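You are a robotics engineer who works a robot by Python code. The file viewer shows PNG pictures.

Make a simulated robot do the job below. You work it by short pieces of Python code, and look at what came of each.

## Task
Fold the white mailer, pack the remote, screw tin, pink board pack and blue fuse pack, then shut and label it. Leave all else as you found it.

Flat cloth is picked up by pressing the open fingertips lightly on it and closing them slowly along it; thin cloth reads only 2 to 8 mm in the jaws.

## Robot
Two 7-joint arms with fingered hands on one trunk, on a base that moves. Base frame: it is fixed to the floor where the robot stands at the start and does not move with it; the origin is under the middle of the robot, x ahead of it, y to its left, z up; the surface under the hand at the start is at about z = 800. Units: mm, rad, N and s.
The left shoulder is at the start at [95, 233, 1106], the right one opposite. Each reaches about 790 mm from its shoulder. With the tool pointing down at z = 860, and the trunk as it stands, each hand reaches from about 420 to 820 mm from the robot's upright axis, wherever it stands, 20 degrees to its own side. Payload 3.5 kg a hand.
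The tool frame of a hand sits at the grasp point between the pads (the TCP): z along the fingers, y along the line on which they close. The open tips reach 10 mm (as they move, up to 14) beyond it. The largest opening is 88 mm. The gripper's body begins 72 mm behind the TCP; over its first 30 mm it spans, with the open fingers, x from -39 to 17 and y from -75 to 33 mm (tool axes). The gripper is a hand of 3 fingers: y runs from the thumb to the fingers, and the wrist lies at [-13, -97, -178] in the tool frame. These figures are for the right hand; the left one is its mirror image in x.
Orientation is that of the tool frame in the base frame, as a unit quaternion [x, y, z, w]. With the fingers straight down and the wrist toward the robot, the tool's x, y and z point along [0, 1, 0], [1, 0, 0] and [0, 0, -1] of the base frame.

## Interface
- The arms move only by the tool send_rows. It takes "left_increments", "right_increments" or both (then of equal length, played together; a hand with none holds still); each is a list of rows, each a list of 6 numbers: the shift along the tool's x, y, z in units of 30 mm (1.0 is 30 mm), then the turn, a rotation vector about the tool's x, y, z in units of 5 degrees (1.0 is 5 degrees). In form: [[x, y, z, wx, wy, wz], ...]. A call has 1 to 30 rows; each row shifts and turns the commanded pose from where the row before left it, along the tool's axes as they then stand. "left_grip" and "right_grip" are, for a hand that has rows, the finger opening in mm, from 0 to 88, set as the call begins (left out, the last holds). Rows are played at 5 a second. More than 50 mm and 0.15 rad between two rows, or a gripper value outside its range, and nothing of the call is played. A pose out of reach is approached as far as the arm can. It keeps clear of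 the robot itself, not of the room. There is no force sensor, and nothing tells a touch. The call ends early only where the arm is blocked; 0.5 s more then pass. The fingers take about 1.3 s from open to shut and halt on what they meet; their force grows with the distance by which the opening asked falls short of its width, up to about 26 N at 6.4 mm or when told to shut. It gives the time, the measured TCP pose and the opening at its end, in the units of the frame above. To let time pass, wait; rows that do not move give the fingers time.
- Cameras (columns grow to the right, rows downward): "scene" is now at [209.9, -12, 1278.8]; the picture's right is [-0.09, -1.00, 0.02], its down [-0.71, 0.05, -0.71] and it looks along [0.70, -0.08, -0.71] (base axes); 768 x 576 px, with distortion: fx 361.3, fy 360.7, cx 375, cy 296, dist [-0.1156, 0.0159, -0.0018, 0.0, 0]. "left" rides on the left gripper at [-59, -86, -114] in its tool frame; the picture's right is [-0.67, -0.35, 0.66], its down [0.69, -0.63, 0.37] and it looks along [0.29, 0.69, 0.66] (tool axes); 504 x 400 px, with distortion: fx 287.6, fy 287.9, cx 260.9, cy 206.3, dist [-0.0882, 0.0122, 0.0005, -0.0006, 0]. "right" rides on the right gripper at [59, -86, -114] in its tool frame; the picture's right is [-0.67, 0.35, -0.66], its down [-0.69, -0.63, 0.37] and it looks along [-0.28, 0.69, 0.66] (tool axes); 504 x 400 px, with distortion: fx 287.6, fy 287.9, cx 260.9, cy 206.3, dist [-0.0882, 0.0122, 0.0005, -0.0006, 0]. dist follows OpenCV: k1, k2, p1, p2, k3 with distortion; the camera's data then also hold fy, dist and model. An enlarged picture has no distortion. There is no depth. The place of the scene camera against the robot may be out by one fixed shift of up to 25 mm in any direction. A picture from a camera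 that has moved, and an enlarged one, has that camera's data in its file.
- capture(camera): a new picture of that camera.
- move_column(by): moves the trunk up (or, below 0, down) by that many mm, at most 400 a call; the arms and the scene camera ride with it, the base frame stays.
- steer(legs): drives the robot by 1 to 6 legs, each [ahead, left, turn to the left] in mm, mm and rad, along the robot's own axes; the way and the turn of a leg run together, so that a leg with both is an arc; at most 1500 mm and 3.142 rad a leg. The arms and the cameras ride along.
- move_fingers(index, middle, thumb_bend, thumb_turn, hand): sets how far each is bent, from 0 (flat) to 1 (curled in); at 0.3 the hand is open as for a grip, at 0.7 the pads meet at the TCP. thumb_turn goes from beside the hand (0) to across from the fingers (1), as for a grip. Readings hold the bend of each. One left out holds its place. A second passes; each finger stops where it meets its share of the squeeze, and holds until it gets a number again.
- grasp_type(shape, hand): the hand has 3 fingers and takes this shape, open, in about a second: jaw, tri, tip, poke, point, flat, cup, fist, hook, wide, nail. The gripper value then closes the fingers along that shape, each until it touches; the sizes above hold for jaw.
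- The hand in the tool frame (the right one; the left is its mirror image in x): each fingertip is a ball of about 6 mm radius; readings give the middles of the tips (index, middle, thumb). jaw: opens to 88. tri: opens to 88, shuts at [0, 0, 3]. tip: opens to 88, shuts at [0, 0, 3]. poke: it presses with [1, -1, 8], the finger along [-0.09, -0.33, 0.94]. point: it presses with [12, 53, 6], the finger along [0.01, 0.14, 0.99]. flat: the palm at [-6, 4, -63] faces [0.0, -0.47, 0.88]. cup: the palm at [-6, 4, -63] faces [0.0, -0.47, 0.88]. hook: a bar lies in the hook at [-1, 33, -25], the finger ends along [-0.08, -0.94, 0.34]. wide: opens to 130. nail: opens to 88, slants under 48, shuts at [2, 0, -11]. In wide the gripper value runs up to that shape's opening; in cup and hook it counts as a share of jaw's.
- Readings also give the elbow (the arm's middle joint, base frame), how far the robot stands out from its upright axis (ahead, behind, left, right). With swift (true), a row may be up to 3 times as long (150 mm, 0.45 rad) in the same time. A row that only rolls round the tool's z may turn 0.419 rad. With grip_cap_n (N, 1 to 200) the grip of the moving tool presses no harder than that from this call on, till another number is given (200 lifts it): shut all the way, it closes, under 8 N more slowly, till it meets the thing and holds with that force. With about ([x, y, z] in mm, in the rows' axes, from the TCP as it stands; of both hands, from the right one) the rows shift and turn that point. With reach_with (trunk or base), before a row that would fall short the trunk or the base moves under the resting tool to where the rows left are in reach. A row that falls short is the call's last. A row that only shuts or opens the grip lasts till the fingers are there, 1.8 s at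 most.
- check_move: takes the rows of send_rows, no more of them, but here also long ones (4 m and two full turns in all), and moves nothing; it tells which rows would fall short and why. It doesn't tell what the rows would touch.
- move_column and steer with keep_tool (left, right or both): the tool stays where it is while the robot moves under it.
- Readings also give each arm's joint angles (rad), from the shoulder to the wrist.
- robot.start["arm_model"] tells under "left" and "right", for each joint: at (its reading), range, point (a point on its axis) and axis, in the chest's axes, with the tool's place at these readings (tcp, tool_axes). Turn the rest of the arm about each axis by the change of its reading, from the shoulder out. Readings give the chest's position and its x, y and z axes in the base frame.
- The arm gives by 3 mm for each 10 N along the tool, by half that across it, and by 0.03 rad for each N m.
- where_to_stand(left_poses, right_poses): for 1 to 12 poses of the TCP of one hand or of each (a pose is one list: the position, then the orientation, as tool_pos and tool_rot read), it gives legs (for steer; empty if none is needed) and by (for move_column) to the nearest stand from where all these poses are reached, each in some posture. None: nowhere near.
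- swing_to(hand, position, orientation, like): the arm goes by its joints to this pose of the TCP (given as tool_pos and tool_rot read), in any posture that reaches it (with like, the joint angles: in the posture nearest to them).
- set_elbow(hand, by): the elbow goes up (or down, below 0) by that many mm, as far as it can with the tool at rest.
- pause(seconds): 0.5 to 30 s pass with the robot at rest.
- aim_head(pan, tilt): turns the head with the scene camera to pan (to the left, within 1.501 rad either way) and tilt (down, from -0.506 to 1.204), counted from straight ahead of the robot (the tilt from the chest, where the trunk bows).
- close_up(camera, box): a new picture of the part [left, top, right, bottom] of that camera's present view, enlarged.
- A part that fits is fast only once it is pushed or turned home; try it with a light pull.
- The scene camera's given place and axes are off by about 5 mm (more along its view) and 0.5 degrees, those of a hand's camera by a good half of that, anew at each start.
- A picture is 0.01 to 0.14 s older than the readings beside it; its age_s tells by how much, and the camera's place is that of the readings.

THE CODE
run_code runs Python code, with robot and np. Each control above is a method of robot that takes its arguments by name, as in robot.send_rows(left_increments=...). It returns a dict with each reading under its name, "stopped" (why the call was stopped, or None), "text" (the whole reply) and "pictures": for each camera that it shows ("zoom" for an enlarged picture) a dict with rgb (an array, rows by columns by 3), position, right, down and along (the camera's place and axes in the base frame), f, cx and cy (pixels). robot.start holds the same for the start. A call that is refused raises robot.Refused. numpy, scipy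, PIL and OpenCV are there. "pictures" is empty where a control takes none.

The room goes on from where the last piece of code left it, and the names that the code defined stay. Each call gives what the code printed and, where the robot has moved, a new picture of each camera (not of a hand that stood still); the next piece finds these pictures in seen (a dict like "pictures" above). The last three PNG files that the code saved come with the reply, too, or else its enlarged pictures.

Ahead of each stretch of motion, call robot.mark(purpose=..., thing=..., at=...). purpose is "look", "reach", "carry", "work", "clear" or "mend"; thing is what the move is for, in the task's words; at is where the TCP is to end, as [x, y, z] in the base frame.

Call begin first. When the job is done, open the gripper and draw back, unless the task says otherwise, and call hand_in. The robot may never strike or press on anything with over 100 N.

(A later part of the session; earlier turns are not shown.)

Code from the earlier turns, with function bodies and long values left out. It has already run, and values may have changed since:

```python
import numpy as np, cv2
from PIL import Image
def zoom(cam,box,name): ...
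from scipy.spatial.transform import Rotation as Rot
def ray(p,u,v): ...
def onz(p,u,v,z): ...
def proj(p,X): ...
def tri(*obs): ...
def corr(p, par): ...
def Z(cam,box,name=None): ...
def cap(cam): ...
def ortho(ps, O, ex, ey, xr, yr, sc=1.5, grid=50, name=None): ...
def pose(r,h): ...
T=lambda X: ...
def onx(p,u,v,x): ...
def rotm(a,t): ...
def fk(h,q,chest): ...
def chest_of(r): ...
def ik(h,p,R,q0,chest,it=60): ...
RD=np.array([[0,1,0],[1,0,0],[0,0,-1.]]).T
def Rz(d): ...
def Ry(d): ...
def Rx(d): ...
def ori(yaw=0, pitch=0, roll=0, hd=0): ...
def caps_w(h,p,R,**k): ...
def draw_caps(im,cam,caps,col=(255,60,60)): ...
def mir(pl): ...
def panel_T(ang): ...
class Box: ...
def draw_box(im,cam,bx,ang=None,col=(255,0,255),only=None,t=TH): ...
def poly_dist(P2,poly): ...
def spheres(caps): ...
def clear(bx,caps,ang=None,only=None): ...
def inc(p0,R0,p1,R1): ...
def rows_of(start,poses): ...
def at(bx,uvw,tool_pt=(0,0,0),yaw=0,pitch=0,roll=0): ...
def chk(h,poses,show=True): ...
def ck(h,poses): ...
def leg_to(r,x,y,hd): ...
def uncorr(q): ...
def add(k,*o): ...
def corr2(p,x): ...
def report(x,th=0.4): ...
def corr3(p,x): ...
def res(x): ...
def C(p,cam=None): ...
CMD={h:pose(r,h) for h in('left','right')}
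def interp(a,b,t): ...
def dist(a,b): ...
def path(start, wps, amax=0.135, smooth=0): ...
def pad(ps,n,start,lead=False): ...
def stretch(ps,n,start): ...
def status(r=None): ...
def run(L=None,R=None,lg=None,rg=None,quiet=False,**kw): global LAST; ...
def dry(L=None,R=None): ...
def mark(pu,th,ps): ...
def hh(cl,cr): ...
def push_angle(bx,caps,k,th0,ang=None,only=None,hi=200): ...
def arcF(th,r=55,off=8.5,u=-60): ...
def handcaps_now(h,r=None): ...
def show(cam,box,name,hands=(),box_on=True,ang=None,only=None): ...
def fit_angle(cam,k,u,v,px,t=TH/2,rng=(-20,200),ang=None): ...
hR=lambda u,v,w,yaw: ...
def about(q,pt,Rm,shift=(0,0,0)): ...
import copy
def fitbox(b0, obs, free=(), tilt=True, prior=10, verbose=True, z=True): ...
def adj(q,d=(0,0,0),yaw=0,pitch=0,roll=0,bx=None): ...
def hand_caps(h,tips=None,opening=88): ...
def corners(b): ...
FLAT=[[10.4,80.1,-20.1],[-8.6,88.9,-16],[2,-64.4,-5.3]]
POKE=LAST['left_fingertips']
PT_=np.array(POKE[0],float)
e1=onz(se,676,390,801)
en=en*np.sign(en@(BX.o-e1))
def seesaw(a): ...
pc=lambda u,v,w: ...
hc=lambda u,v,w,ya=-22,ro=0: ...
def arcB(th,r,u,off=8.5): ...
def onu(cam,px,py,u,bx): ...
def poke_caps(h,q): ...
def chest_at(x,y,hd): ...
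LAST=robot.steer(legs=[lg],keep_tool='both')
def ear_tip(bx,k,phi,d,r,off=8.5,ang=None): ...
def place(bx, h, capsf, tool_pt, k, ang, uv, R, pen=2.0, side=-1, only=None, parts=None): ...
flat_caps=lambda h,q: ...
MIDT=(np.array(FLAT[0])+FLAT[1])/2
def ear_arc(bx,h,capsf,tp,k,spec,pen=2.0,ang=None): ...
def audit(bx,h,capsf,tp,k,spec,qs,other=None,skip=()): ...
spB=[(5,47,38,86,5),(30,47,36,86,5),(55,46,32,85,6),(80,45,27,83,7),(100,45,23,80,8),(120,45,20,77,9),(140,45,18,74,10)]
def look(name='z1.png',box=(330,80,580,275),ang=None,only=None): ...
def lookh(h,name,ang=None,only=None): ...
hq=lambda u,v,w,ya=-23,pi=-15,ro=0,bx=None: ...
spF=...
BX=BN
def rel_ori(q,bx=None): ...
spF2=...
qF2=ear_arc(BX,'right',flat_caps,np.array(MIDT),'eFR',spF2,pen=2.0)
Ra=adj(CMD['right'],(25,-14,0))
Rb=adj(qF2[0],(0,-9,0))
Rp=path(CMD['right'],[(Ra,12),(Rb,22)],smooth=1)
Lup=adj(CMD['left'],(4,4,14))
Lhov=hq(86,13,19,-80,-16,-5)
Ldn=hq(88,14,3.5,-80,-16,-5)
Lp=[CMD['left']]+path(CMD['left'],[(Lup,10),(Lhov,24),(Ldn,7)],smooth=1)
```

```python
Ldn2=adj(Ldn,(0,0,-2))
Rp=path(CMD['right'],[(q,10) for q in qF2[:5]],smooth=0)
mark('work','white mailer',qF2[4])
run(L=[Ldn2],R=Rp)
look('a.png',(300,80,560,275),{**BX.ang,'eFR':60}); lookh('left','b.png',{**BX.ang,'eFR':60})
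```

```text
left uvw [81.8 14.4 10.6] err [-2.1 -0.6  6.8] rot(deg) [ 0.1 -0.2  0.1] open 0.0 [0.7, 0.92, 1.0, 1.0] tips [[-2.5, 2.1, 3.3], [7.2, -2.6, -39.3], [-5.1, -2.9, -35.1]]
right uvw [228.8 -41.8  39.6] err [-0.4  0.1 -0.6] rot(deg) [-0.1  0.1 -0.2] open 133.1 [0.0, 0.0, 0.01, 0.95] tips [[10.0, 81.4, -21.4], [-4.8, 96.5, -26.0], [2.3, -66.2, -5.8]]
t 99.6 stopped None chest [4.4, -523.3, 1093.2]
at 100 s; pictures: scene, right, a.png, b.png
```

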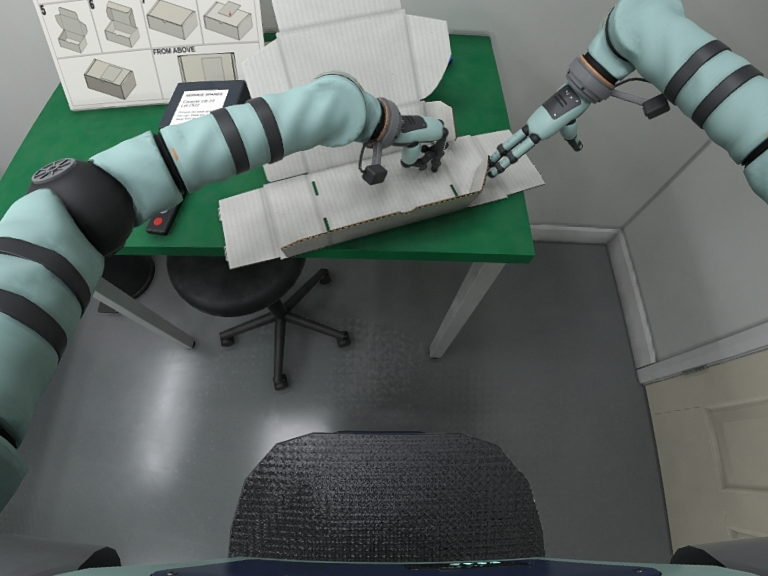

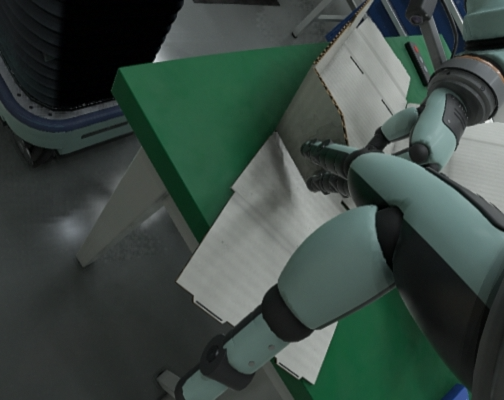

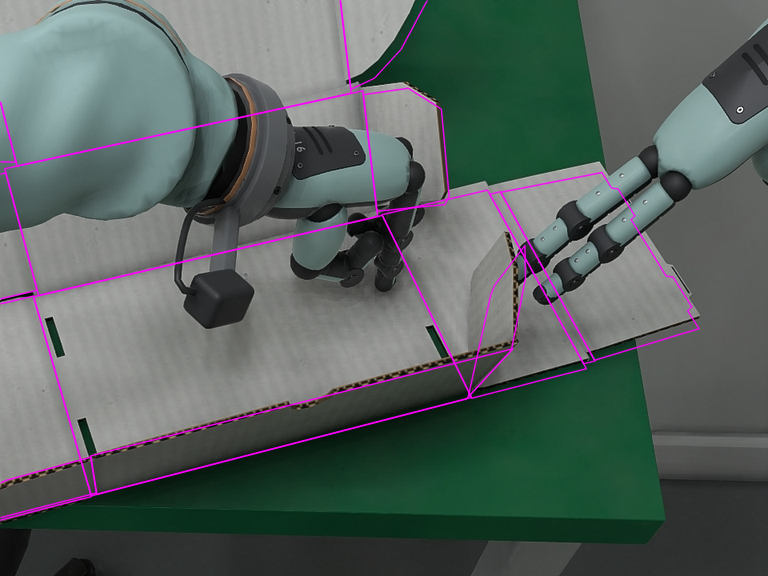

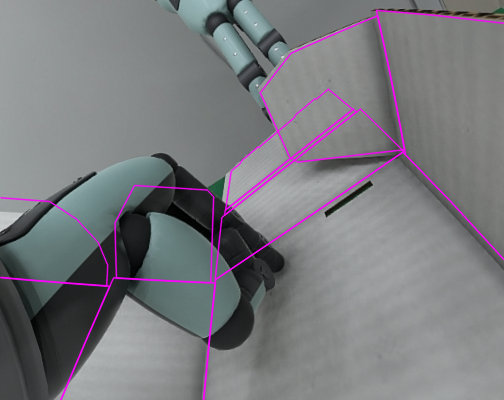

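```python
za=Z('scene',(400,100,560,220),'a.png'); zb=Z('scene',(210,160,370,280),'b.png'); cl=cap('left'); Image.fromarray(cl['rgb']).resize((1008,800),Image.LANCZOS).save('c.png')
```

```text
at 100 s; pictures: a.png, b.png, c.png
```

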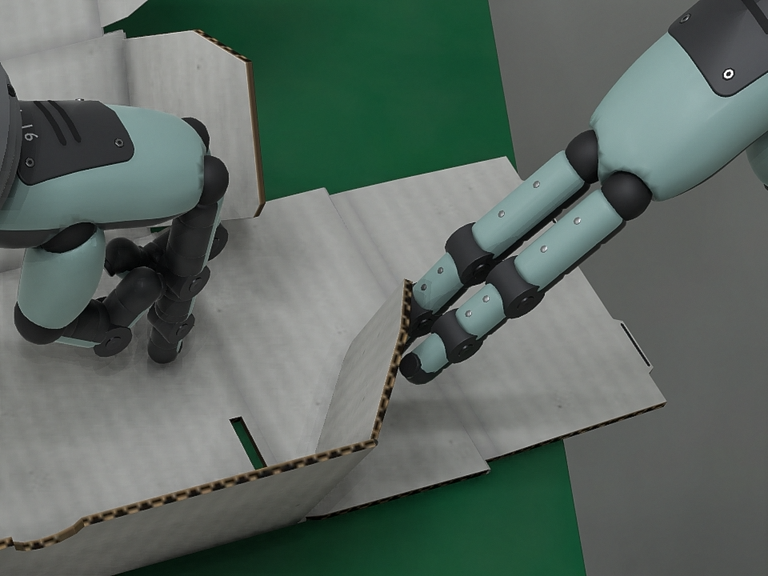

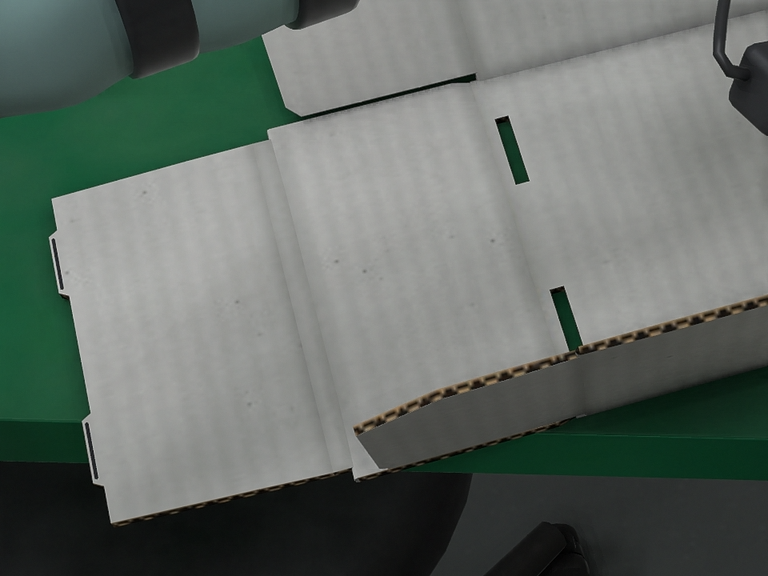

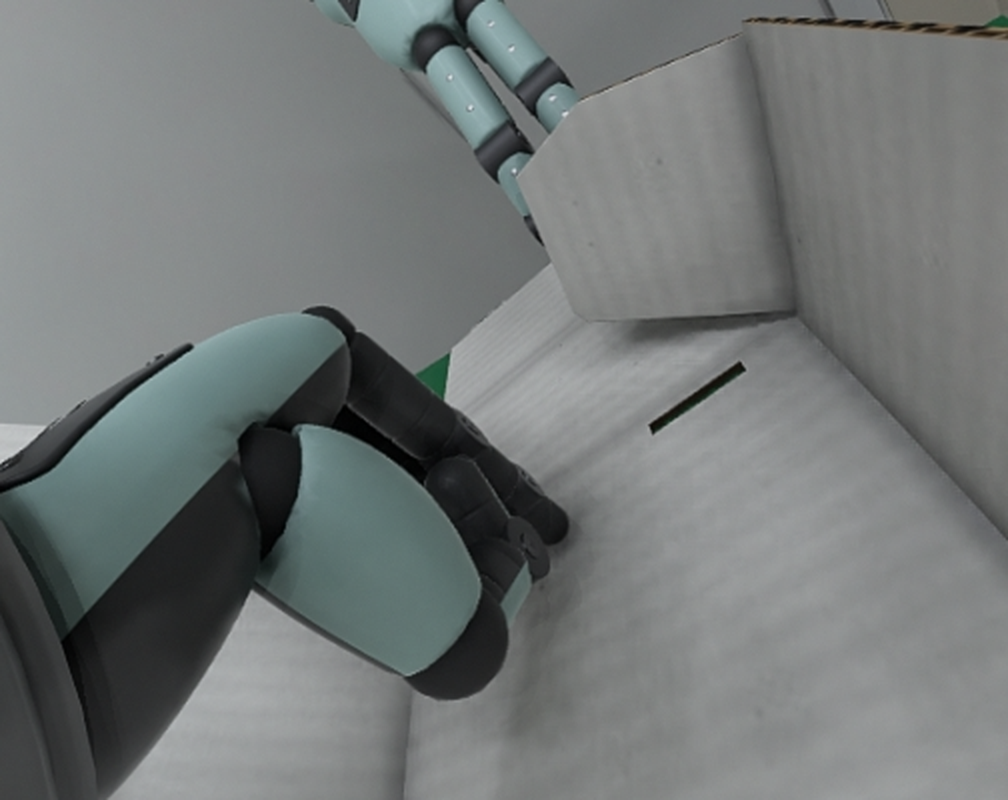

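```python
obs=[(za,'base',102,-22.3,3,236,418),(za,'iR',251.6,63.3,3,506,157),(za,'iR',251.6,-63.3,3,665,402),(za,'oR',178.8,70.3,3,325,188),(za,'oR',178.8,-70.3,3,488,470),
(za,'eBR',170.3,120.5,3,246,62),(za,'B',105,138,3,124,30),(za,'F',105,-138,1.5,372,445),(za,'eFR',170.3,-120.5,1.5,408,283),
(zb,'iL',-251.6,63.3,3,52,199),(zb,'iL',-251.6,-63.3,3,111,522),(zb,'oL',-178.8,70.3,3,267,129),(zb,'base',-102,51,3,502,117),(zb,'base',-102,22.3,3,522,183),(zb,'base',-102,-22.3,3,557,288),(zb,'eFL',-170.3,-120.5,1.5,356,430),
(cl,'base',102,-22.3,3,652/2,431/2),(cl,'base',102,-51,3,742/2,366/2),(cl,'F',105,-138,3,744/2,21/2),(cl,'eFR',170.3,-120.5,3,517/2,177/2)]
b0=copy.deepcopy(BX); b0.ang['eFR']=60
BN=fitbox(b0,obs,free=('F','eFR','B','eBR','oR','eFL'),prior=30,tilt=False,z=False)
BN2=fitbox(b0,obs,free=('F','eFR','B','eBR','oR','eFL'),prior=30)
print(clear(BN,handcaps_now('right'),only=['eFR']),[BN.b(pose(LAST,'right')[0]+pose(LAST,'right')[1]@t) for t in LAST['right_fingertips']])
```

```text
o [ 524.9 -530.8  801. ] rel [-0.1  1.7  0. ] hd 17.4 tilt [0. 0. 0.] {'F': 70.7, 'eBR': 72.1, 'B': 47.7, 'lid': 1.0, 'dR': 22.0, 'eBL': 0.0, 'eFR': 54.8, 'oR': 0.6, 'eFL': 1.2}
res [1.3 0.2 0.2 0.3 0.5 0.4 3.4 2.4 1.5 1.2 0.7 0.4 0.1 0.4 0.3 0.7 2.9 2.4 2.3 0.4]
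o [ 524.  -531.   802.2] rel [-0.2  0.9  1.2] hd 17.5 tilt [ 0.3  0.1 -0. ] {'F': 71.6, 'eBR': 72.8, 'B': 47.9, 'lid': 1.0, 'dR': 22.0, 'eBL': 0.0, 'eFR': 54.7, 'oR': 0.3, 'eFL': 1.2}
res [0.9 0.2 0.5 0.6 0.6 0.3 2.3 1.6 1.1 0.2 0.5 0.3 0.4 0.5 0.2 0.6 3.6 2.9 2.  0.6]
{'eFR': (-7.0, 'mid')} [array([144.1, -55.7,  46.6]), array([128.7, -40.5,  48.5]), array([292.3, -50.9,  56.8])]
at 100 s; pictures: none, as the robot has not moved
```

```python
BX=BN
show('scene',(450,120,560,200),'a.png',hands=('right',),only=['eFR','F'])
show('right',(250,80,410,207),'b.png',hands=('right',),only=['eFR','F'])
show('left',(200,20,360,147),'c.png',hands=('right',),only=['eFR','F'])
```

```text
at 100 s; pictures: a.png, b.png, c.png
```

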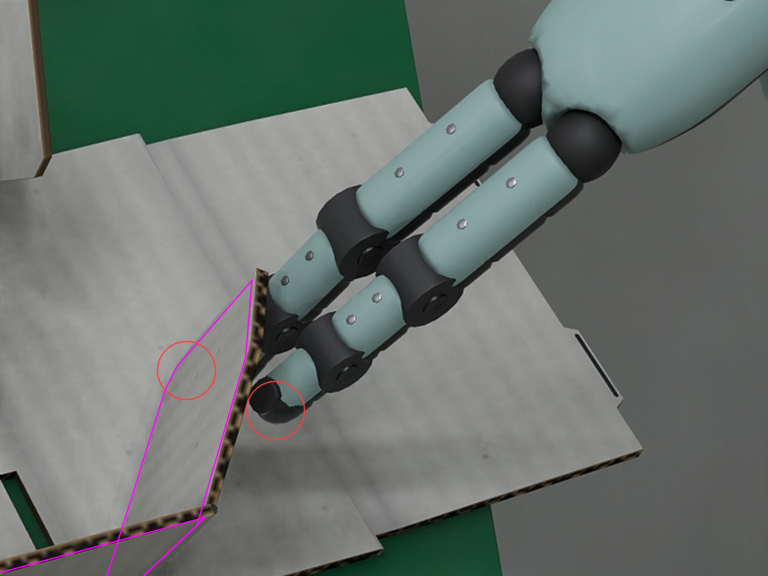

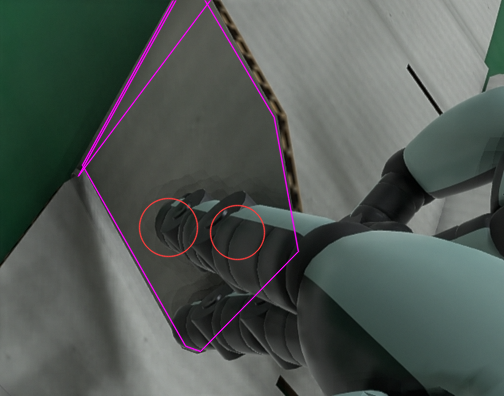

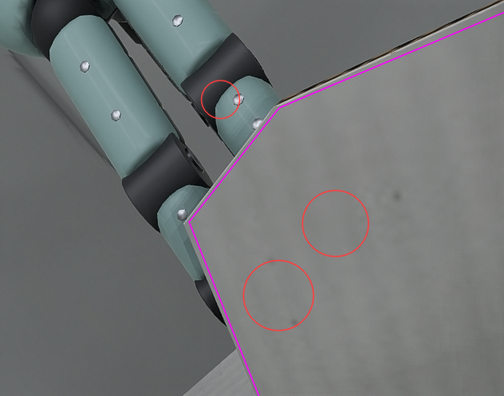

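```python
BX.ang['F']=72
spF3=[(70,47,32,91,9),(85,45,30,94,8),(100,45,27,97,8),(115,45,25,100,9),(130,45,22,103,10),(141,45,20,104,10)]
qF3=ear_arc(BX,'right',flat_caps,np.array(MIDT),'eFR',spF3,pen=4.0)
audit(BX,'right',flat_caps,np.array(MIDT),'eFR',spF3,qF3,other=handcaps_now('left'))
Rp=path(CMD['right'],[(q,11) for q in qF3],smooth=0); dry(R=Rp)
mark('work','white mailer',qF3[-1])
run(R=Rp)
A={**BX.ang,'eFR':140}
look('a.png',(300,80,560,275),A); lookh('left','b.png',A)
```

```text
70 [131.2 -41.4  44.4] (-4.0, 'midtip') [('oR', (32.0, 'midtip')), ('base', (36.6, 'midtip'))] (40.5, 'midtip', 'idx')
85 [118.4 -37.4  43.6] (-3.9, 'midtip') [('oR', (31.4, 'midtip')), ('base', (31.9, 'midtip'))] (30.6, 'midtip', 'idx')
100 [104.9 -34.9  41.3] (-4.0, 'midtip') [('base', (29.1, 'midtip')), ('oR', (30.1, 'midtip'))] (24.1, 'mid', 'idx')
115 [ 91.5 -36.5  38.7] (-3.9, 'midtip') [('base', (26.5, 'midtip')), ('F', (27.9, 'idxtip'))] (22.6, 'mid', 'idx')
130 [ 79.2 -41.5  33.9] (-3.9, 'midtip') [('base', (21.6, 'midtip')), ('F', (22.0, 'idxtip'))] (22.4, 'mid', 'idx')
141 [ 73.6 -45.1  30.6] (-3.9, 'idxtip') [('F', (17.7, 'idxtip')), ('base', (18.3, 'midtip'))] (23.7, 'mid', 'idx')
8 rows; ['every row is in reach']
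left uvw [81.8 11.5 10.4] err [-2.4 -0.4  6.6] rot(deg) [ 0.1 -0.3  0.1] open 0.0 [0.71, 0.92, 1.0, 1.0] tips [[-1.6, -1.4, 1.6], [7.2, -2.6, -39.3], [-5.1, -2.9, -35.1]]
right uvw [155.5 -22.4  26.8] err [-1.7  0.9 -0.7] rot(deg) [ 0.2  0.1 -0.2] open 137.2 [0.0, 0.0, 0.01, 0.95] tips [[9.5, 84.6, -25.5], [0.0, 91.8, -19.3], [2.3, -66.2, -5.8]]
t 102.2 stopped None chest [4.3, -523.1, 1095.9]
at 103 s; pictures: scene, right, a.png, b.png
```

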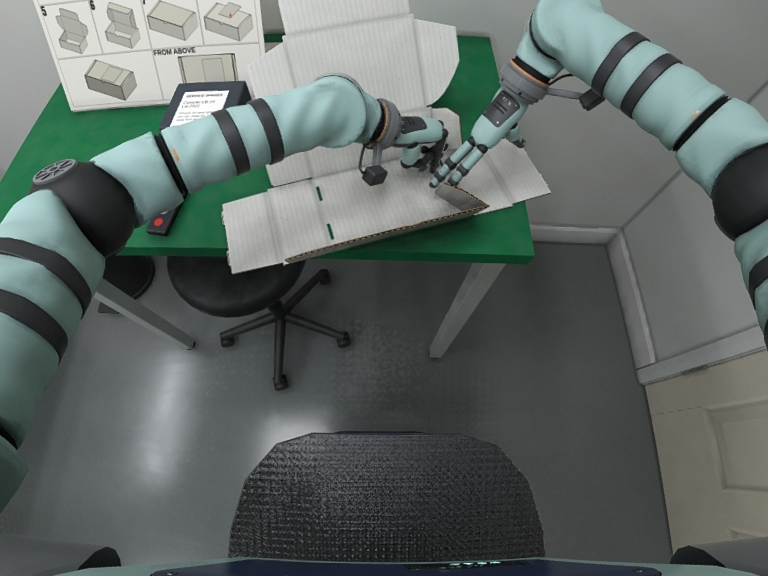

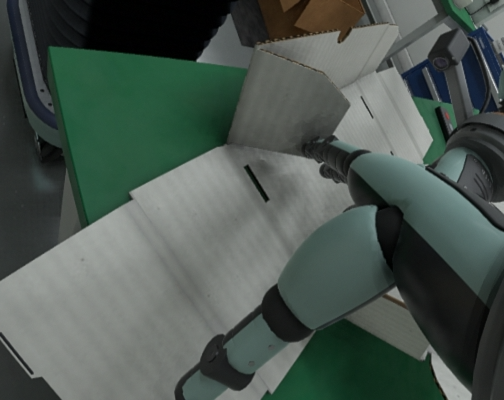

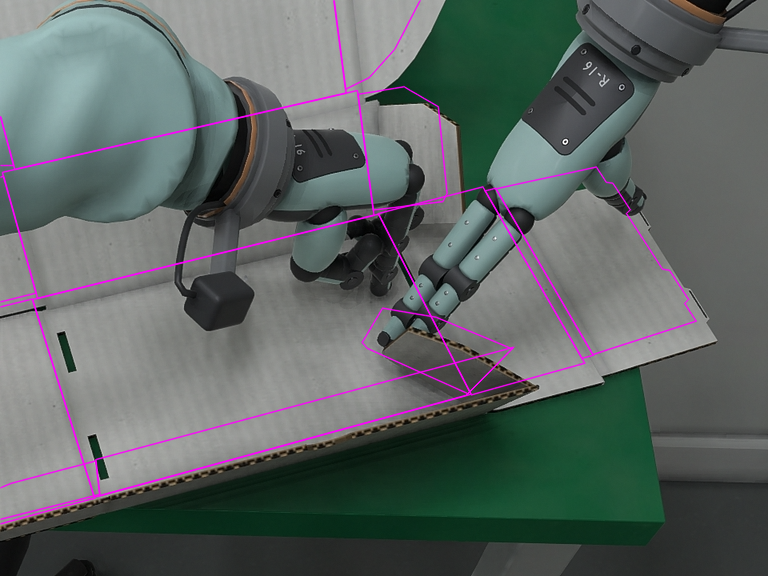

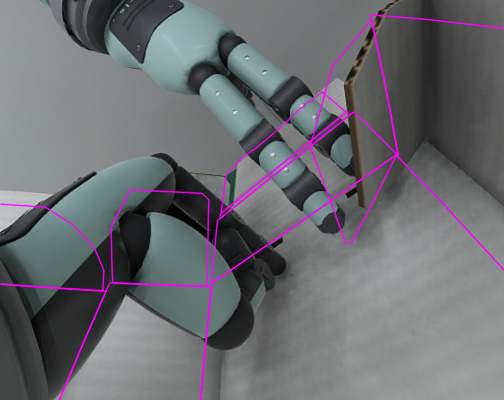

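```python
za=Z('scene',(400,110,560,230),'a.png'); zb=Z('scene',(210,160,370,280),'b.png'); cr=cap('right'); Image.fromarray(cr['rgb']).resize((1008,800),Image.LANCZOS).save('c.png')
```

```text
at 103 s; pictures: a.png, b.png, c.png
```

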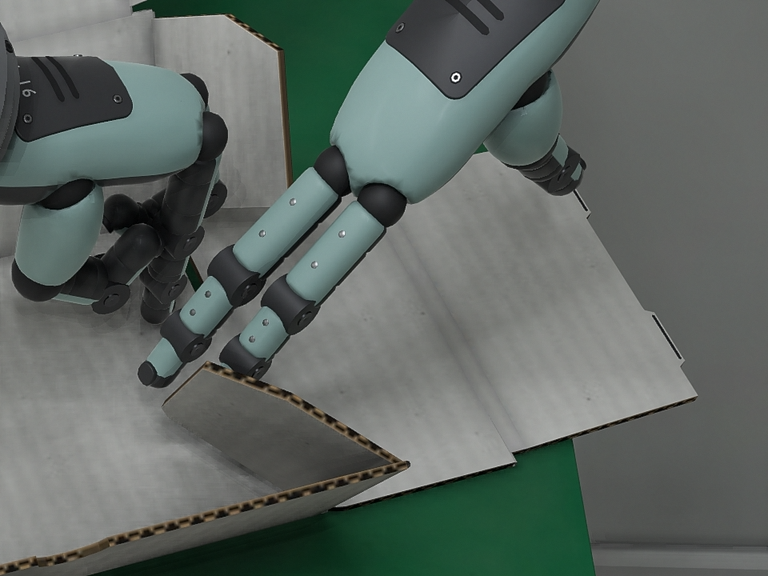

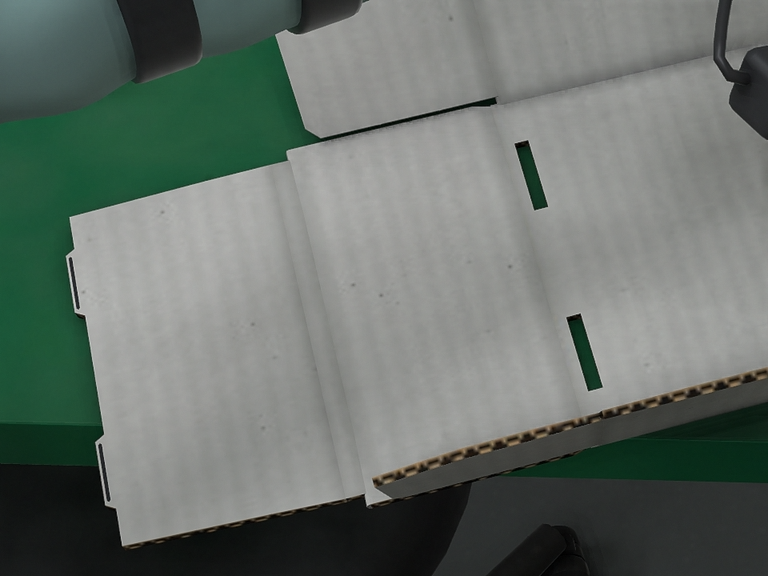

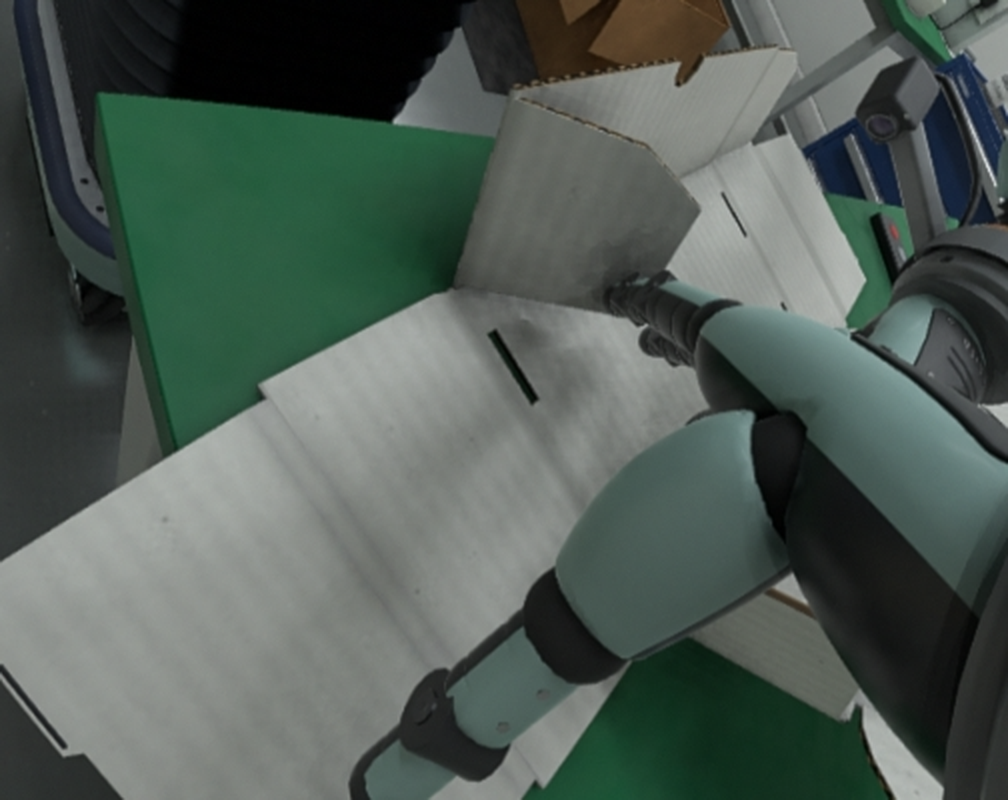

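```python
obs=[(za,'iR',251.6,-63.3,3,696,397),(za,'oR',178.8,-70.3,3,515,462),(za,'eBR',170.3,120.5,3,277,51),(za,'B',105,138,3,153,10),(za,'F',105,-138,1.5,407,464),(za,'eFR',170.3,-120.5,1.5,207,367),
(zb,'iL',-251.6,63.3,3,69,217),(zb,'iL',-251.6,-63.3,3,122,545),(zb,'oL',-178.8,70.3,3,286,150),(zb,'base',-102,51,3,521,142),(zb,'base',-102,22.3,3,541,208),(zb,'base',-102,-22.3,3,573,316),(zb,'base',-102,-51,3,595,389),(zb,'eFL',-170.3,-120.5,1.5,375,483),
(cr,'base',102,-22.3,3,535/2,402/2),(cr,'base',102,-51,3,491/2,331/2),(cr,'F',105,-138,1.5,512/2,92/2),(cr,'eFR',170.3,-120.5,0,701/2,209/2),(cr,'oR',178.8,-70.3,3,259/2,386/2)]
b0=copy.deepcopy(BX); b0.ang['eFR']=125; b0.ang['F']=60
BN=fitbox(b0,obs,free=('F','eFR','B','eBR','oR','eFL'),prior=30,tilt=False,z=False)
BN2=fitbox(b0,obs,free=('F','eFR','B','eBR','oR','eFL'),prior=30)
print(clear(BN,handcaps_now('right'),only=['eFR']),[BN.b(pose(LAST,'right')[0]+pose(LAST,'right')[1]@t) for t in LAST['right_fingertips']])
```

```text
o [ 513.1 -537.2  801. ] rel [  2.6 -13.1   0. ] hd 16.2 tilt [0. 0. 0.] {'F': 64.2, 'eBR': 71.9, 'B': 48.8, 'lid': 1.0, 'dR': 22.0, 'eBL': 0.0, 'eFR': 132.9, 'oR': 0.9, 'eFL': 0.4}
res [0.4 0.3 0.3 3.5 3.7 1.  1.1 0.4 0.2 0.1 0.3 0.4 0.6 1.1 1.6 1.5 1.2 2.7 1.2]
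o [ 512.1 -537.8  803.8] rel [  2.8 -14.3   2.8] hd 16.5 tilt [ 0.2  0.1 -0. ] {'F': 65.2, 'eBR': 73.6, 'B': 50.0, 'lid': 1.0, 'dR': 22.0, 'eBL': 0.0, 'eFR': 134.7, 'oR': -0.5, 'eFL': 0.2}
res [0.3 1.  0.1 0.8 0.7 1.  0.2 0.6 0.6 0.6 0.4 0.2 0.2 0.5 0.4 0.2 1.2 0.5 1.8]
{'eFR': (-6.4, 'midtip')} [array([ 70.8, -38. ,  37.3]), array([ 62.6, -30.4,  29.9]), array([215.7,   8.4,  43.9])]
at 103 s; pictures: none, as the robot has not moved
```

```python
BX=BN; BX.ang.update(F=65,eFR=70,eFL=0,oR=0,B=48,eBR=72)
def boxdist(P,lo,hi): return np.linalg.norm(np.maximum(np.maximum(np.array(lo)-P,P-np.array(hi)),0),axis=1)
ENV={'disp':((588,-308,800),(725,-178,878)),'label':((555,-284,874),(680,-200,880)),'poster':((750,-337,800),(800,100,1150)),'remote':((440,-220,800),(540,-165,816))}
def env(caps,table=True):
    P,r,n=spheres(caps); out={}
    for k,(lo,hi) in ENV.items():
        d=boxdist(P,lo,hi)-r; i=d.argmin(); out[k]=(round(float(d[i]),1),n[i])
    if table:
        ins=np.minimum((P-e1)@en,(P-e1)@np.array([-en[1],en[0],0])); d=np.hypot(np.maximum(-ins,0),np.maximum(P[:,2]-801,0))-r; i=d.argmin(); out['table']=(round(float(d[i]),1),n[i])
    return out
def low(d,n=3): return [(k,)+v for k,v in sorted(d.items(),key=lambda x:x[1])[:n]]
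print(e1,en,POKE,PT_,FLAT,MIDT)
for pi in (2,4,6):
    qH=at(BX,(-86,16,9.5),MIDT,90,pi,0); c=flat_caps('right',qH)
    print(pi,[BX.b(qH[0]+qH[1]@t) for t in FLAT],low(clear(BX,c),4))
for ya,pi in ((-64,-16),(-75,-16),(-64,-30),(-75,-30)):
    print('yaw',ya,pi)
    sp=[(0,47,45,ya,pi),(20,47,42,ya,pi),(45,47,36,ya,pi),(70,46,28,ya,pi),(90,45,22,ya,pi),(110,45,20,ya,pi),(130,45,20,ya,pi)]
    qs=ear_arc(BX,'left',poke_caps,np.array(PT_),'eBL',sp,pen=1)
    for s_,q in zip(sp,qs):
        c=poke_caps('left',q); cl_=clear(BX,c,{**BX.ang,'eBL':s_[0]}); me=cl_.pop('eBL')
        print('  ',s_[0],BX.b(q[0]+q[1]@PT_),me,low(cl_,2),low(env(c,False),1),hh(c,flat_caps('right',qH)))
```

```text
[ 405.1 -749.2  801. ] [ 1. -0.  0.] [[-1.4, 3.1, 3.4], [7.7, -2.4, -34.8], [-11.2, 1.3, -30.9]] [-1.4  3.1  3.4] [[10.4, 80.1, -20.1], [-8.6, 88.9, -16], [2, -64.4, -5.3]] [  0.9  84.5 -18.1]
2 [array([-81.7,   6.5,  11.7]), array([-90.3,  25.5,   7.3]), array([63.3, 14.9,  2. ])] [('base', -6.5, 'thumbtip'), ('oL', 11.7, 'midtip'), ('eFR', 27.5, 'cam'), ('B', 37.0, 'mid')]
4 [array([-81.8,   6.5,  11.9]), array([-90.2,  25.5,   7.1]), array([63.4, 14.9,  7.2])] [('base', -2.4, 'midtip'), ('oL', 11.7, 'midtip'), ('eFR', 34.3, 'cam'), ('B', 37.0, 'mid')]
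6 [array([-81.8,   6.5,  12. ]), array([-90.2,  25.5,   7. ]), array([63.4, 14.9, 12.4])] [('base', -2.5, 'midtip'), ('oL', 11.8, 'midtip'), ('B', 37.1, 'mid'), ('oR', 39.1, 'thumbtip')]
yaw -64 -16
   0 [-152.   129.8    8.2] (-0.7, 'thumb') [('dL', -1.4, 'idx'), ('B', 33.5, 'idx')] [('label', 1.4, 'wrist')] (105.0, 'thumbtip', 'midtip')
   20 [-160.3  108.8   23. ] (-0.4, 'thumbtip') [('dL', 11.3, 'midpip'), ('oL', 36.8, 'idxtip')] [('label', 22.2, 'thenar')] (97.1, 'idxtip', 'midtip')
   45 [-156.    82.6   38.6] (-0.5, 'idx') [('dL', 27.9, 'midpip'), ('oL', 31.1, 'idxtip')] [('label', 46.1, 'thenar')] (79.7, 'idxtip', 'midtip')
   70 [-142.9   62.6   45.8] (-0.8, 'idx') [('oL', 36.3, 'idxtip'), ('dL', 42.0, 'midpip')] [('label', 70.1, 'wrist')] (62.3, 'idxtip', 'midtip')
   90 [-123.2   51.3   48. ] (-1.0, 'idx') [('oL', 38.5, 'idxtip'), ('B', 40.6, 'idxtip')] [('label', 82.6, 'wrist')] (44.9, 'idxtip', 'mid')
   110 [-99.5  49.3  47.1] (-0.9, 'midpip') [('base', 37.6, 'idxtip'), ('B', 37.9, 'idxtip')] [('label', 90.9, 'wrist')] (28.5, 'idxtip', 'mid')
   130 [-81.5  54.4  42.5] (-1.0, 'idxtip') [('B', 31.0, 'idxtip'), ('base', 33.0, 'idxtip')] [('label', 91.1, 'wrist')] (19.2, 'idxtip', 'mid')
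yaw -75 -16
   0 [-152.   126.7   11. ] (-0.5, 'thumbtip') [('dL', -5.2, 'mid'), ('B', 31.1, 'idx')] [('label', 3.5, 'wrist')] (104.9, 'idx', 'midtip')
   20 [-158.9  106.1   25.5] (-0.4, 'idx') [('dL', 10.9, 'midpip'), ('oL', 35.6, 'idxtip')] [('label', 18.1, 'thenar')] (94.6, 'idxtip', 'midtip')
   45 [-157.9   84.    37.4] (-0.5, 'idx') [('dL', 27.3, 'midpip'), ('oL', 30.4, 'idxtip')] [('label', 35.5, 'thenar')] (81.5, 'idxtip', 'midtip')
   70 [-144.1   62.9   45.5] (-0.9, 'idx') [('oL', 36.0, 'idxtip'), ('dL', 42.5, 'midpip')] [('label', 58.3, 'wrist')] (63.1, 'idxtip', 'midtip')
   90 [-123.6   51.3   48. ] (-1.0, 'idx') [('oL', 38.5, 'idxtip'), ('B', 40.8, 'idxtip')] [('label', 70.0, 'wrist')] (45.2, 'idxtip', 'mid')
   110 [-101.4   48.8   47.5] (-1.0, 'midpip') [('base', 38.0, 'idxtip'), ('oL', 38.5, 'idxtip')] [('label', 78.2, 'wrist')] (29.8, 'idxtip', 'mid')
   130 [-81.9  54.1  42.7] (-0.9, 'midpip') [('B', 31.4, 'idxtip'), ('base', 33.2, 'idxtip')] [('label', 75.7, 'wrist')] (19.3, 'idxtip', 'mid')
yaw -64 -30
   0 [-152.   129.5    8.5] (-1.0, 'thumb') [('dL', 13.2, 'mid'), ('oL', 34.4, 'thumb')] [('label', -10.4, 'palm')] (105.4, 'thumbtip', 'midtip')
   20 [-159.6  107.4   24.4] (-0.5, 'thumbtip') [('dL', 23.1, 'midpip'), ('iL', 34.9, 'thumb')] [('label', 12.4, 'palm')] (95.7, 'idxtip', 'midtip')
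   45 [-153.1   80.4   40.5] (-0.7, 'idx') [('oL', 32.3, 'idxtip'), ('dL', 35.4, 'midpip')] [('label', 43.7, 'palm')] (77.0, 'idxtip', 'midtip')
   70 [-136.3   60.8   47.4] (-0.6, 'idx') [('oL', 37.9, 'idxtip'), ('B', 41.2, 'idxtip')] [('label', 66.6, 'wrist')] (57.8, 'idxtip', 'midtip')
   90 [-114.4   51.3   48. ] (-0.8, 'idx') [('B', 38.0, 'idxtip'), ('oL', 38.5, 'idxtip')] [('label', 75.8, 'wrist')] (39.3, 'idxtip', 'mid')
   110 [-96.2  50.2  46.3] (-1.0, 'idxtip') [('B', 36.7, 'idxtip'), ('base', 36.8, 'idxtip')] [('label', 79.8, 'wrist')] (26.6, 'idxtip', 'mid')
   130 [-81.5  54.4  42.5] (-1.0, 'idxtip') [('B', 31.0, 'idxtip'), ('eFL', 32.8, 'cam')] [('label', 77.2, 'wrist')] (19.2, 'idxtip', 'mid')
yaw -75 -30
   0 [-152.   126.2   11.5] (-0.5, 'thumb') [('dL', 10.4, 'mid'), ('B', 38.2, 'idx')] [('label', -17.8, 'wrist')] (105.1, 'idx', 'midtip')
   20 [-157.2  102.6   28.6] (-0.7, 'idx') [('dL', 20.9, 'midpip'), ('oL', 34.6, 'idxtip')] [('label', 11.1, 'wrist')] (91.5, 'idxtip', 'midtip')
   45 [-153.3   80.6   40.4] (-0.7, 'idx') [('oL', 32.3, 'idxtip'), ('dL', 34.2, 'midpip')] [('label', 34.2, 'wrist')] (77.2, 'idxtip', 'midtip')
   70 [-136.4   60.8   47.4] (-0.6, 'idx') [('oL', 37.9, 'idxtip'), ('B', 41.3, 'idxtip')] [('label', 49.9, 'wrist')] (57.8, 'idxtip', 'midtip')
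   90 [-114.3   51.3   48. ] (-0.8, 'midpip') [('B', 38.0, 'idxtip'), ('oL', 38.5, 'idxtip')] [('label', 57.5, 'wrist')] (39.2, 'idxtip', 'mid')
   110 [-96.2  50.2  46.3] (-1.0, 'idxtip') [('B', 36.7, 'idxtip'), ('base', 36.8, 'idxtip')] [('label', 59.2, 'wrist')] (26.6, 'idxtip', 'mid')
   130 [-81.5  54.4  42.5] (-1.0, 'idxtip') [('B', 31.0, 'idxtip'), ('base', 33.0, 'idxtip')] [('label', 54.2, 'wrist')] (19.2, 'idxtip', 'mid')
at 103 s; pictures: none, as the robot has not moved
```

```python
qH=at(BX,(-86,14,9.5),MIDT,90,4.5,0)
for ya,pi,ro in ((-64,-16,0),(-64,-16,-8),(-64,-22,-8),(-75,-22,-8),(-85,-22,-10),(-50,-16,-5)):
    print(ya,pi,ro)
    for P in [(-150,124,80),(-150,124,55),(-150,124,35),(-151,112,36),(-153,100,39),(-151,86,42),(-140,66,45),(-121,52,47),(-97,49,46),(-78,55,42)]:
        q=hq(*P,ya,pi,ro); c=poke_caps('left',q); th,m=push_angle(BX,c,'eBL',0,hi=150); cl_=clear(BX,c); cl_.pop('eBL')
        print('   ',P,th,m,low(cl_,1),low(env(c,False),1))
```

```text
-64 -16 0
    (-150, 124, 80) 0 (26.7, 'idxtip') [('dL', 8.2, 'idxtip')] [('disp', 41.4, 'thumb')]
    (-150, 124, 55) 0 (7.2, 'idxtip') [('dL', -4.0, 'midpip')] [('disp', 28.9, 'midtip')]
    (-150, 124, 35) 0 (4.9, 'idx') [('dL', -7.2, 'midpip')] [('disp', 20.1, 'thenar')]
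    (-151, 112, 36) 13 (0.3, 'idx') [('dL', 2.1, 'midpip')] [('label', 30.4, 'thenar')]
    (-153, 100, 39) 30 (0.2, 'idx') [('dL', 12.2, 'midpip')] [('label', 35.8, 'thenar')]
    (-151, 86, 42) 0 (7.2, 'idxtip') [('dL', 22.9, 'midpip')] [('label', 47.4, 'thenar')]
    (-140, 66, 45) 0 (24.1, 'idxtip') [('oL', 35.5, 'idxtip')] [('label', 67.3, 'wrist')]
    (-121, 52, 47) 0 (35.8, 'idxtip') [('oL', 37.5, 'idxtip')] [('label', 82.0, 'wrist')]
    (-97, 49, 46) 0 (38.1, 'idxtip') [('base', 36.5, 'idxtip')] [('label', 91.5, 'wrist')]
    (-78, 55, 42) 0 (39.1, 'idxtip') [('B', 30.2, 'idxtip')] [('label', 91.5, 'wrist')]
-64 -16 -8
    (-150, 124, 80) 0 (26.7, 'idxtip') [('dL', 8.1, 'idx')] [('disp', 37.8, 'thumb')]
    (-150, 124, 55) 0 (7.2, 'idxtip') [('dL', -7.7, 'midpip')] [('disp', 24.6, 'thenar')]
    (-150, 124, 35) 0 (6.2, 'idx') [('dL', -8.0, 'midpip')] [('disp', 11.8, 'thenar')]
    (-151, 112, 36) 9 (0.1, 'idx') [('dL', -0.6, 'midpip')] [('disp', 23.0, 'thenar')]
    (-153, 100, 39) 26 (0.4, 'idx') [('dL', 10.1, 'midpip')] [('label', 28.1, 'thenar')]
    (-151, 86, 42) 0 (7.2, 'idxtip') [('dL', 20.3, 'midpip')] [('label', 39.1, 'thenar')]
    (-140, 66, 45) 0 (24.1, 'idxtip') [('dL', 34.5, 'midpip')] [('label', 54.2, 'wrist')]
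    (-121, 52, 47) 0 (35.8, 'idxtip') [('oL', 37.5, 'idxtip')] [('label', 67.3, 'wrist')]
    (-97, 49, 46) 0 (38.1, 'idxtip') [('base', 36.5, 'idxtip')] [('label', 76.3, 'wrist')]
    (-78, 55, 42) 0 (39.1, 'idxtip') [('B', 30.2, 'idxtip')] [('label', 74.0, 'wrist')]
-64 -22 -8
    (-150, 124, 80) 0 (26.7, 'idxtip') [('dL', 8.2, 'idxtip')] [('disp', 35.1, 'thumb')]
    (-150, 124, 55) 0 (7.2, 'idxtip') [('dL', -5.9, 'midpip')] [('disp', 22.0, 'thenar')]
    (-150, 124, 35) 0 (5.9, 'idx') [('dL', -2.9, 'midpip')] [('disp', 11.7, 'thenar')]
    (-151, 112, 36) 9 (-0.0, 'idx') [('dL', 3.7, 'midpip')] [('label', 19.1, 'thenar')]
    (-153, 100, 39) 25 (0.1, 'idx') [('dL', 13.4, 'midpip')] [('label', 24.4, 'thenar')]
    (-151, 86, 42) 0 (7.2, 'idxtip') [('dL', 23.1, 'midpip')] [('label', 36.2, 'thenar')]
    (-140, 66, 45) 0 (24.1, 'idxtip') [('oL', 35.5, 'idxtip')] [('label', 50.7, 'wrist')]
    (-121, 52, 47) 0 (35.8, 'idxtip') [('oL', 37.5, 'idxtip')] [('label', 62.9, 'wrist')]
    (-97, 49, 46) 0 (38.1, 'idxtip') [('base', 36.5, 'idxtip')] [('label', 70.2, 'wrist')]
    (-78, 55, 42) 0 (39.1, 'idxtip') [('B', 30.2, 'idxtip')] [('label', 66.2, 'wrist')]
-75 -22 -8
    (-150, 124, 80) 0 (26.7, 'idxtip') [('dL', 8.2, 'idxtip')] [('disp', 29.8, 'thumb')]
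    (-150, 124, 55) 0 (7.2, 'idxtip') [('dL', -5.5, 'midpip')] [('disp', 15.4, 'thumb')]
    (-150, 124, 35) 0 (5.5, 'idx') [('dL', -6.5, 'midpip')] [('disp', 2.7, 'thenar')]
    (-151, 112, 36) 11 (0.5, 'idx') [('dL', 1.2, 'midpip')] [('disp', 14.4, 'thenar')]
    (-153, 100, 39) 26 (-0.0, 'idx') [('dL', 11.7, 'midpip')] [('label', 17.4, 'thenar')]
    (-151, 86, 42) 0 (7.2, 'idxtip') [('dL', 22.0, 'midpip')] [('label', 27.2, 'wrist')]
    (-140, 66, 45) 0 (24.1, 'idxtip') [('oL', 35.5, 'idxtip')] [('label', 38.1, 'wrist')]
    (-121, 52, 47) 0 (35.8, 'idxtip') [('oL', 37.5, 'idxtip')] [('label', 48.7, 'wrist')]
    (-97, 49, 46) 0 (38.1, 'idxtip') [('base', 36.5, 'idxtip')] [('label', 52.9, 'wrist')]
    (-78, 55, 42) 0 (39.1, 'idxtip') [('B', 30.2, 'idxtip')] [('label', 49.3, 'wrist')]
-85 -22 -10
    (-150, 124, 80) 0 (26.7, 'idxtip') [('dL', 8.2, 'idxtip')] [('disp', 25.1, 'thumb')]
    (-150, 124, 55) 0 (7.2, 'idxtip') [('dL', -5.6, 'midpip')] [('disp', 7.2, 'thumb')]
    (-150, 124, 35) 0 (5.5, 'idx') [('dL', -8.0, 'mid')] [('disp', -6.8, 'thenar')]
    (-151, 112, 36) 11 (0.4, 'idx') [('dL', -1.5, 'mid')] [('disp', 3.9, 'thenar')]
    (-153, 100, 39) 27 (0.3, 'idx') [('dL', 9.8, 'midpip')] [('label', 13.2, 'thenar')]
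    (-151, 86, 42) 0 (7.2, 'idxtip') [('dL', 20.7, 'midpip')] [('label', 21.0, 'wrist')]
    (-140, 66, 45) 0 (24.1, 'idxtip') [('oL', 35.5, 'idxtip')] [('label', 27.1, 'wrist')]
    (-121, 52, 47) 0 (35.8, 'idxtip') [('oL', 37.5, 'idxtip')] [('label', 35.6, 'wrist')]
    (-97, 49, 46) 0 (38.1, 'idxtip') [('base', 36.5, 'idxtip')] [('label', 37.5, 'wrist')]
    (-78, 55, 42) 0 (39.1, 'idxtip') [('B', 30.2, 'idxtip')] [('label', 35.9, 'wrist')]
-50 -16 -5
    (-150, 124, 80) 0 (26.7, 'idxtip') [('dL', 8.1, 'idx')] [('disp', 42.6, 'midtip')]
    (-150, 124, 55) 0 (7.2, 'idxtip') [('dL', -6.4, 'midpip')] [('disp', 27.7, 'midtip')]
    (-150, 124, 35) 0 (6.5, 'idx') [('dL', -3.5, 'midpip')] [('disp', 25.1, 'thenar')]
    (-151, 112, 36) 9 (0.4, 'idx') [('dL', 3.5, 'midpip')] [('disp', 30.8, 'midtip')]
    (-153, 100, 39) 25 (0.3, 'idx') [('dL', 13.3, 'midpip')] [('disp', 37.0, 'mid')]
    (-151, 86, 42) 0 (7.2, 'idxtip') [('dL', 22.9, 'midpip')] [('disp', 47.7, 'mid')]
    (-140, 66, 45) 0 (24.1, 'idxtip') [('oL', 35.5, 'idxtip')] [('disp', 69.0, 'mid')]
    (-121, 52, 47) 0 (35.8, 'idxtip') [('oL', 37.5, 'idxtip')] [('label', 90.1, 'wrist')]
    (-97, 49, 46) 0 (38.1, 'idxtip') [('base', 36.5, 'idxtip')] [('label', 99.7, 'wrist')]
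    (-78, 55, 42) 0 (39.1, 'idxtip') [('B', 30.2, 'idxtip')] [('label', 102.4, 'wrist')]
at 103 s; pictures: none, as the robot has not moved
```

```python
def sweep(h,capsf,qs,k,ang0=0,other=None,tp=PT_,base=None,hi=150):
    th=ang0
    for i,q in enumerate(qs):
        c=capsf(h,q); A=dict(BX.ang if base is None else base); th,m=push_angle(BX,c,k,th,A,hi=hi); A[k]=th; cl_=clear(BX,c,A); cl_.pop(k)
        o=(other[min(i,len(other)-1)] if other else None)
        print('   ',BX.b(q[0]+q[1]@tp),th,m,low(cl_,2),low(env(c),1),hh(c,o) if o else '')
ya,pi,ro=-55,-20,8
Lk=[hq(-170,118,85,ya,pi,ro),hq(-163,120,55,ya,pi,ro),hq(-156,119,37,ya,pi,ro),hq(-153,110,36,ya,pi,ro),hq(-153,99,39,ya-2,pi,6),hq(-150,86,42,-60,-19,4),hq(-139,68,45,-64,-18,2),hq(-120,54,47,-68,-17,0),hq(-97,50,46,-72,-17,0),hq(-76,56,42,-76,-17,0),hq(-70,61,39,-78,-17,0)]
sweep('left',poke_caps,path(Lk[0],[(q,9) for q in Lk[1:]]),'eBL',other=[flat_caps('right',qH)])
```

```text
[-168.   118.6   76.5] 0 (28.6, 'idxtip') [('dL', 20.3, 'midpip'), ('B', 60.9, 'idxtip')] [('disp', 29.2, 'idxtip')] (128.1, 'idxtip', 'midtip')
    [-166.1  119.1   68.1] 0 (20.9, 'idxtip') [('dL', 15.3, 'midpip'), ('B', 56.5, 'idx')] [('disp', 30.7, 'idxtip')] (123.4, 'idxtip', 'midtip')
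    [-164.1  119.7   59.6] 0 (14.0, 'idxtip') [('dL', 10.9, 'midpip'), ('B', 52.0, 'idx')] [('disp', 27.9, 'midtip')] (119.2, 'idxtip', 'midtip')
    [-161.6  119.8   51.3] 0 (7.6, 'idxtip') [('dL', 7.5, 'midpip'), ('B', 47.4, 'idx')] [('disp', 26.0, 'midtip')] (114.8, 'idxtip', 'midtip')
    [-158.4  119.3   43.3] 0 (3.5, 'idxtip') [('dL', 5.8, 'midpip'), ('B', 42.2, 'idx')] [('disp', 27.1, 'midtip')] (109.8, 'thumb', 'midtip')
    [-155.4  117.1   36.8] 2 (0.2, 'idx') [('dL', 6.3, 'midpip'), ('B', 36.9, 'idx')] [('table', 30.3, 'idxtip')] (103.3, 'thumb', 'midtip')
    [-153.   108.9   36.3] 20 (0.2, 'idx') [('dL', 10.1, 'midpip'), ('B', 34.8, 'idx')] [('table', 29.8, 'idxtip')] (96.8, 'thumb', 'midtip')
    [-153.   100.3   38.6] 39 (0.1, 'thumb') [('dL', 16.0, 'midpip'), ('B', 37.9, 'idx')] [('table', 32.1, 'idxtip')] (91.1, 'idxtip', 'midtip')
    [-151.3   91.8   40.7] 46 (0.4, 'thumbtip') [('dL', 21.5, 'midpip'), ('oL', 36.8, 'idxtip')] [('table', 34.2, 'idxtip')] (84.6, 'idxtip', 'midtip')
    [-148.6   83.6   42.4] 53 (0.1, 'idx') [('dL', 26.7, 'midpip'), ('oL', 35.0, 'idxtip')] [('table', 35.9, 'idxtip')] (77.9, 'idxtip', 'midtip')
    [-144.    76.2   43.6] 64 (0.0, 'idx') [('dL', 31.4, 'midpip'), ('oL', 34.5, 'idxtip')] [('table', 37.1, 'idxtip')] (70.6, 'idxtip', 'midtip')
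    [-139.4   68.7   44.9] 73 (0.5, 'idx') [('oL', 35.4, 'idxtip'), ('dL', 37.0, 'midpip')] [('table', 38.4, 'idxtip')] (63.7, 'idxtip', 'midtip')
    [-132.6   63.3   45.7] 81 (0.2, 'idx') [('oL', 36.2, 'idxtip'), ('B', 36.6, 'idxtip')] [('table', 39.2, 'idxtip')] (56.7, 'idxtip', 'midtip')
    [-125.5   58.1   46.4] 89 (0.7, 'idx') [('B', 36.2, 'idxtip'), ('oL', 36.9, 'idxtip')] [('table', 39.9, 'idxtip')] (50.0, 'idxtip', 'mid')
    [-118.1   53.7   46.9] 96 (0.9, 'idx') [('B', 36.6, 'idxtip'), ('oL', 37.4, 'idxtip')] [('table', 40.4, 'idxtip')] (43.2, 'idxtip', 'mid')
    [-109.5   52.2   46.5] 103 (0.3, 'idx') [('B', 35.6, 'idxtip'), ('oL', 37.0, 'idxtip')] [('table', 40.0, 'idxtip')] (37.2, 'idxtip', 'mid')
    [-101.    50.7   46.2] 111 (0.1, 'midpip') [('B', 36.2, 'idxtip'), ('base', 36.7, 'idxtip')] [('table', 39.7, 'idxtip')] (31.2, 'idxtip', 'mid')
    [-92.6  51.3  45.2] 120 (0.7, 'midpip') [('B', 35.1, 'idxtip'), ('base', 35.7, 'idxtip')] [('table', 38.7, 'idxtip')] (26.3, 'idxtip', 'mid')
    [-84.4  53.6  43.6] 128 (0.2, 'midpip') [('B', 32.4, 'idxtip'), ('base', 34.1, 'idxtip')] [('table', 37.1, 'idxtip')] (22.7, 'idxtip', 'mid')
    [-76.2  55.9  42. ] 138 (0.7, 'idxtip') [('B', 29.6, 'idxtip'), ('base', 32.5, 'idxtip')] [('table', 35.5, 'idxtip')] (19.9, 'idxtip', 'mid')
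    [-70.  61.  39.] 148 (0.4, 'idxtip') [('B', 23.8, 'idxtip'), ('base', 29.5, 'idxtip')] [('table', 32.5, 'idxtip')] (21.9, 'idxtip', 'mid')
at 103 s; pictures: none, as the robot has not moved
```

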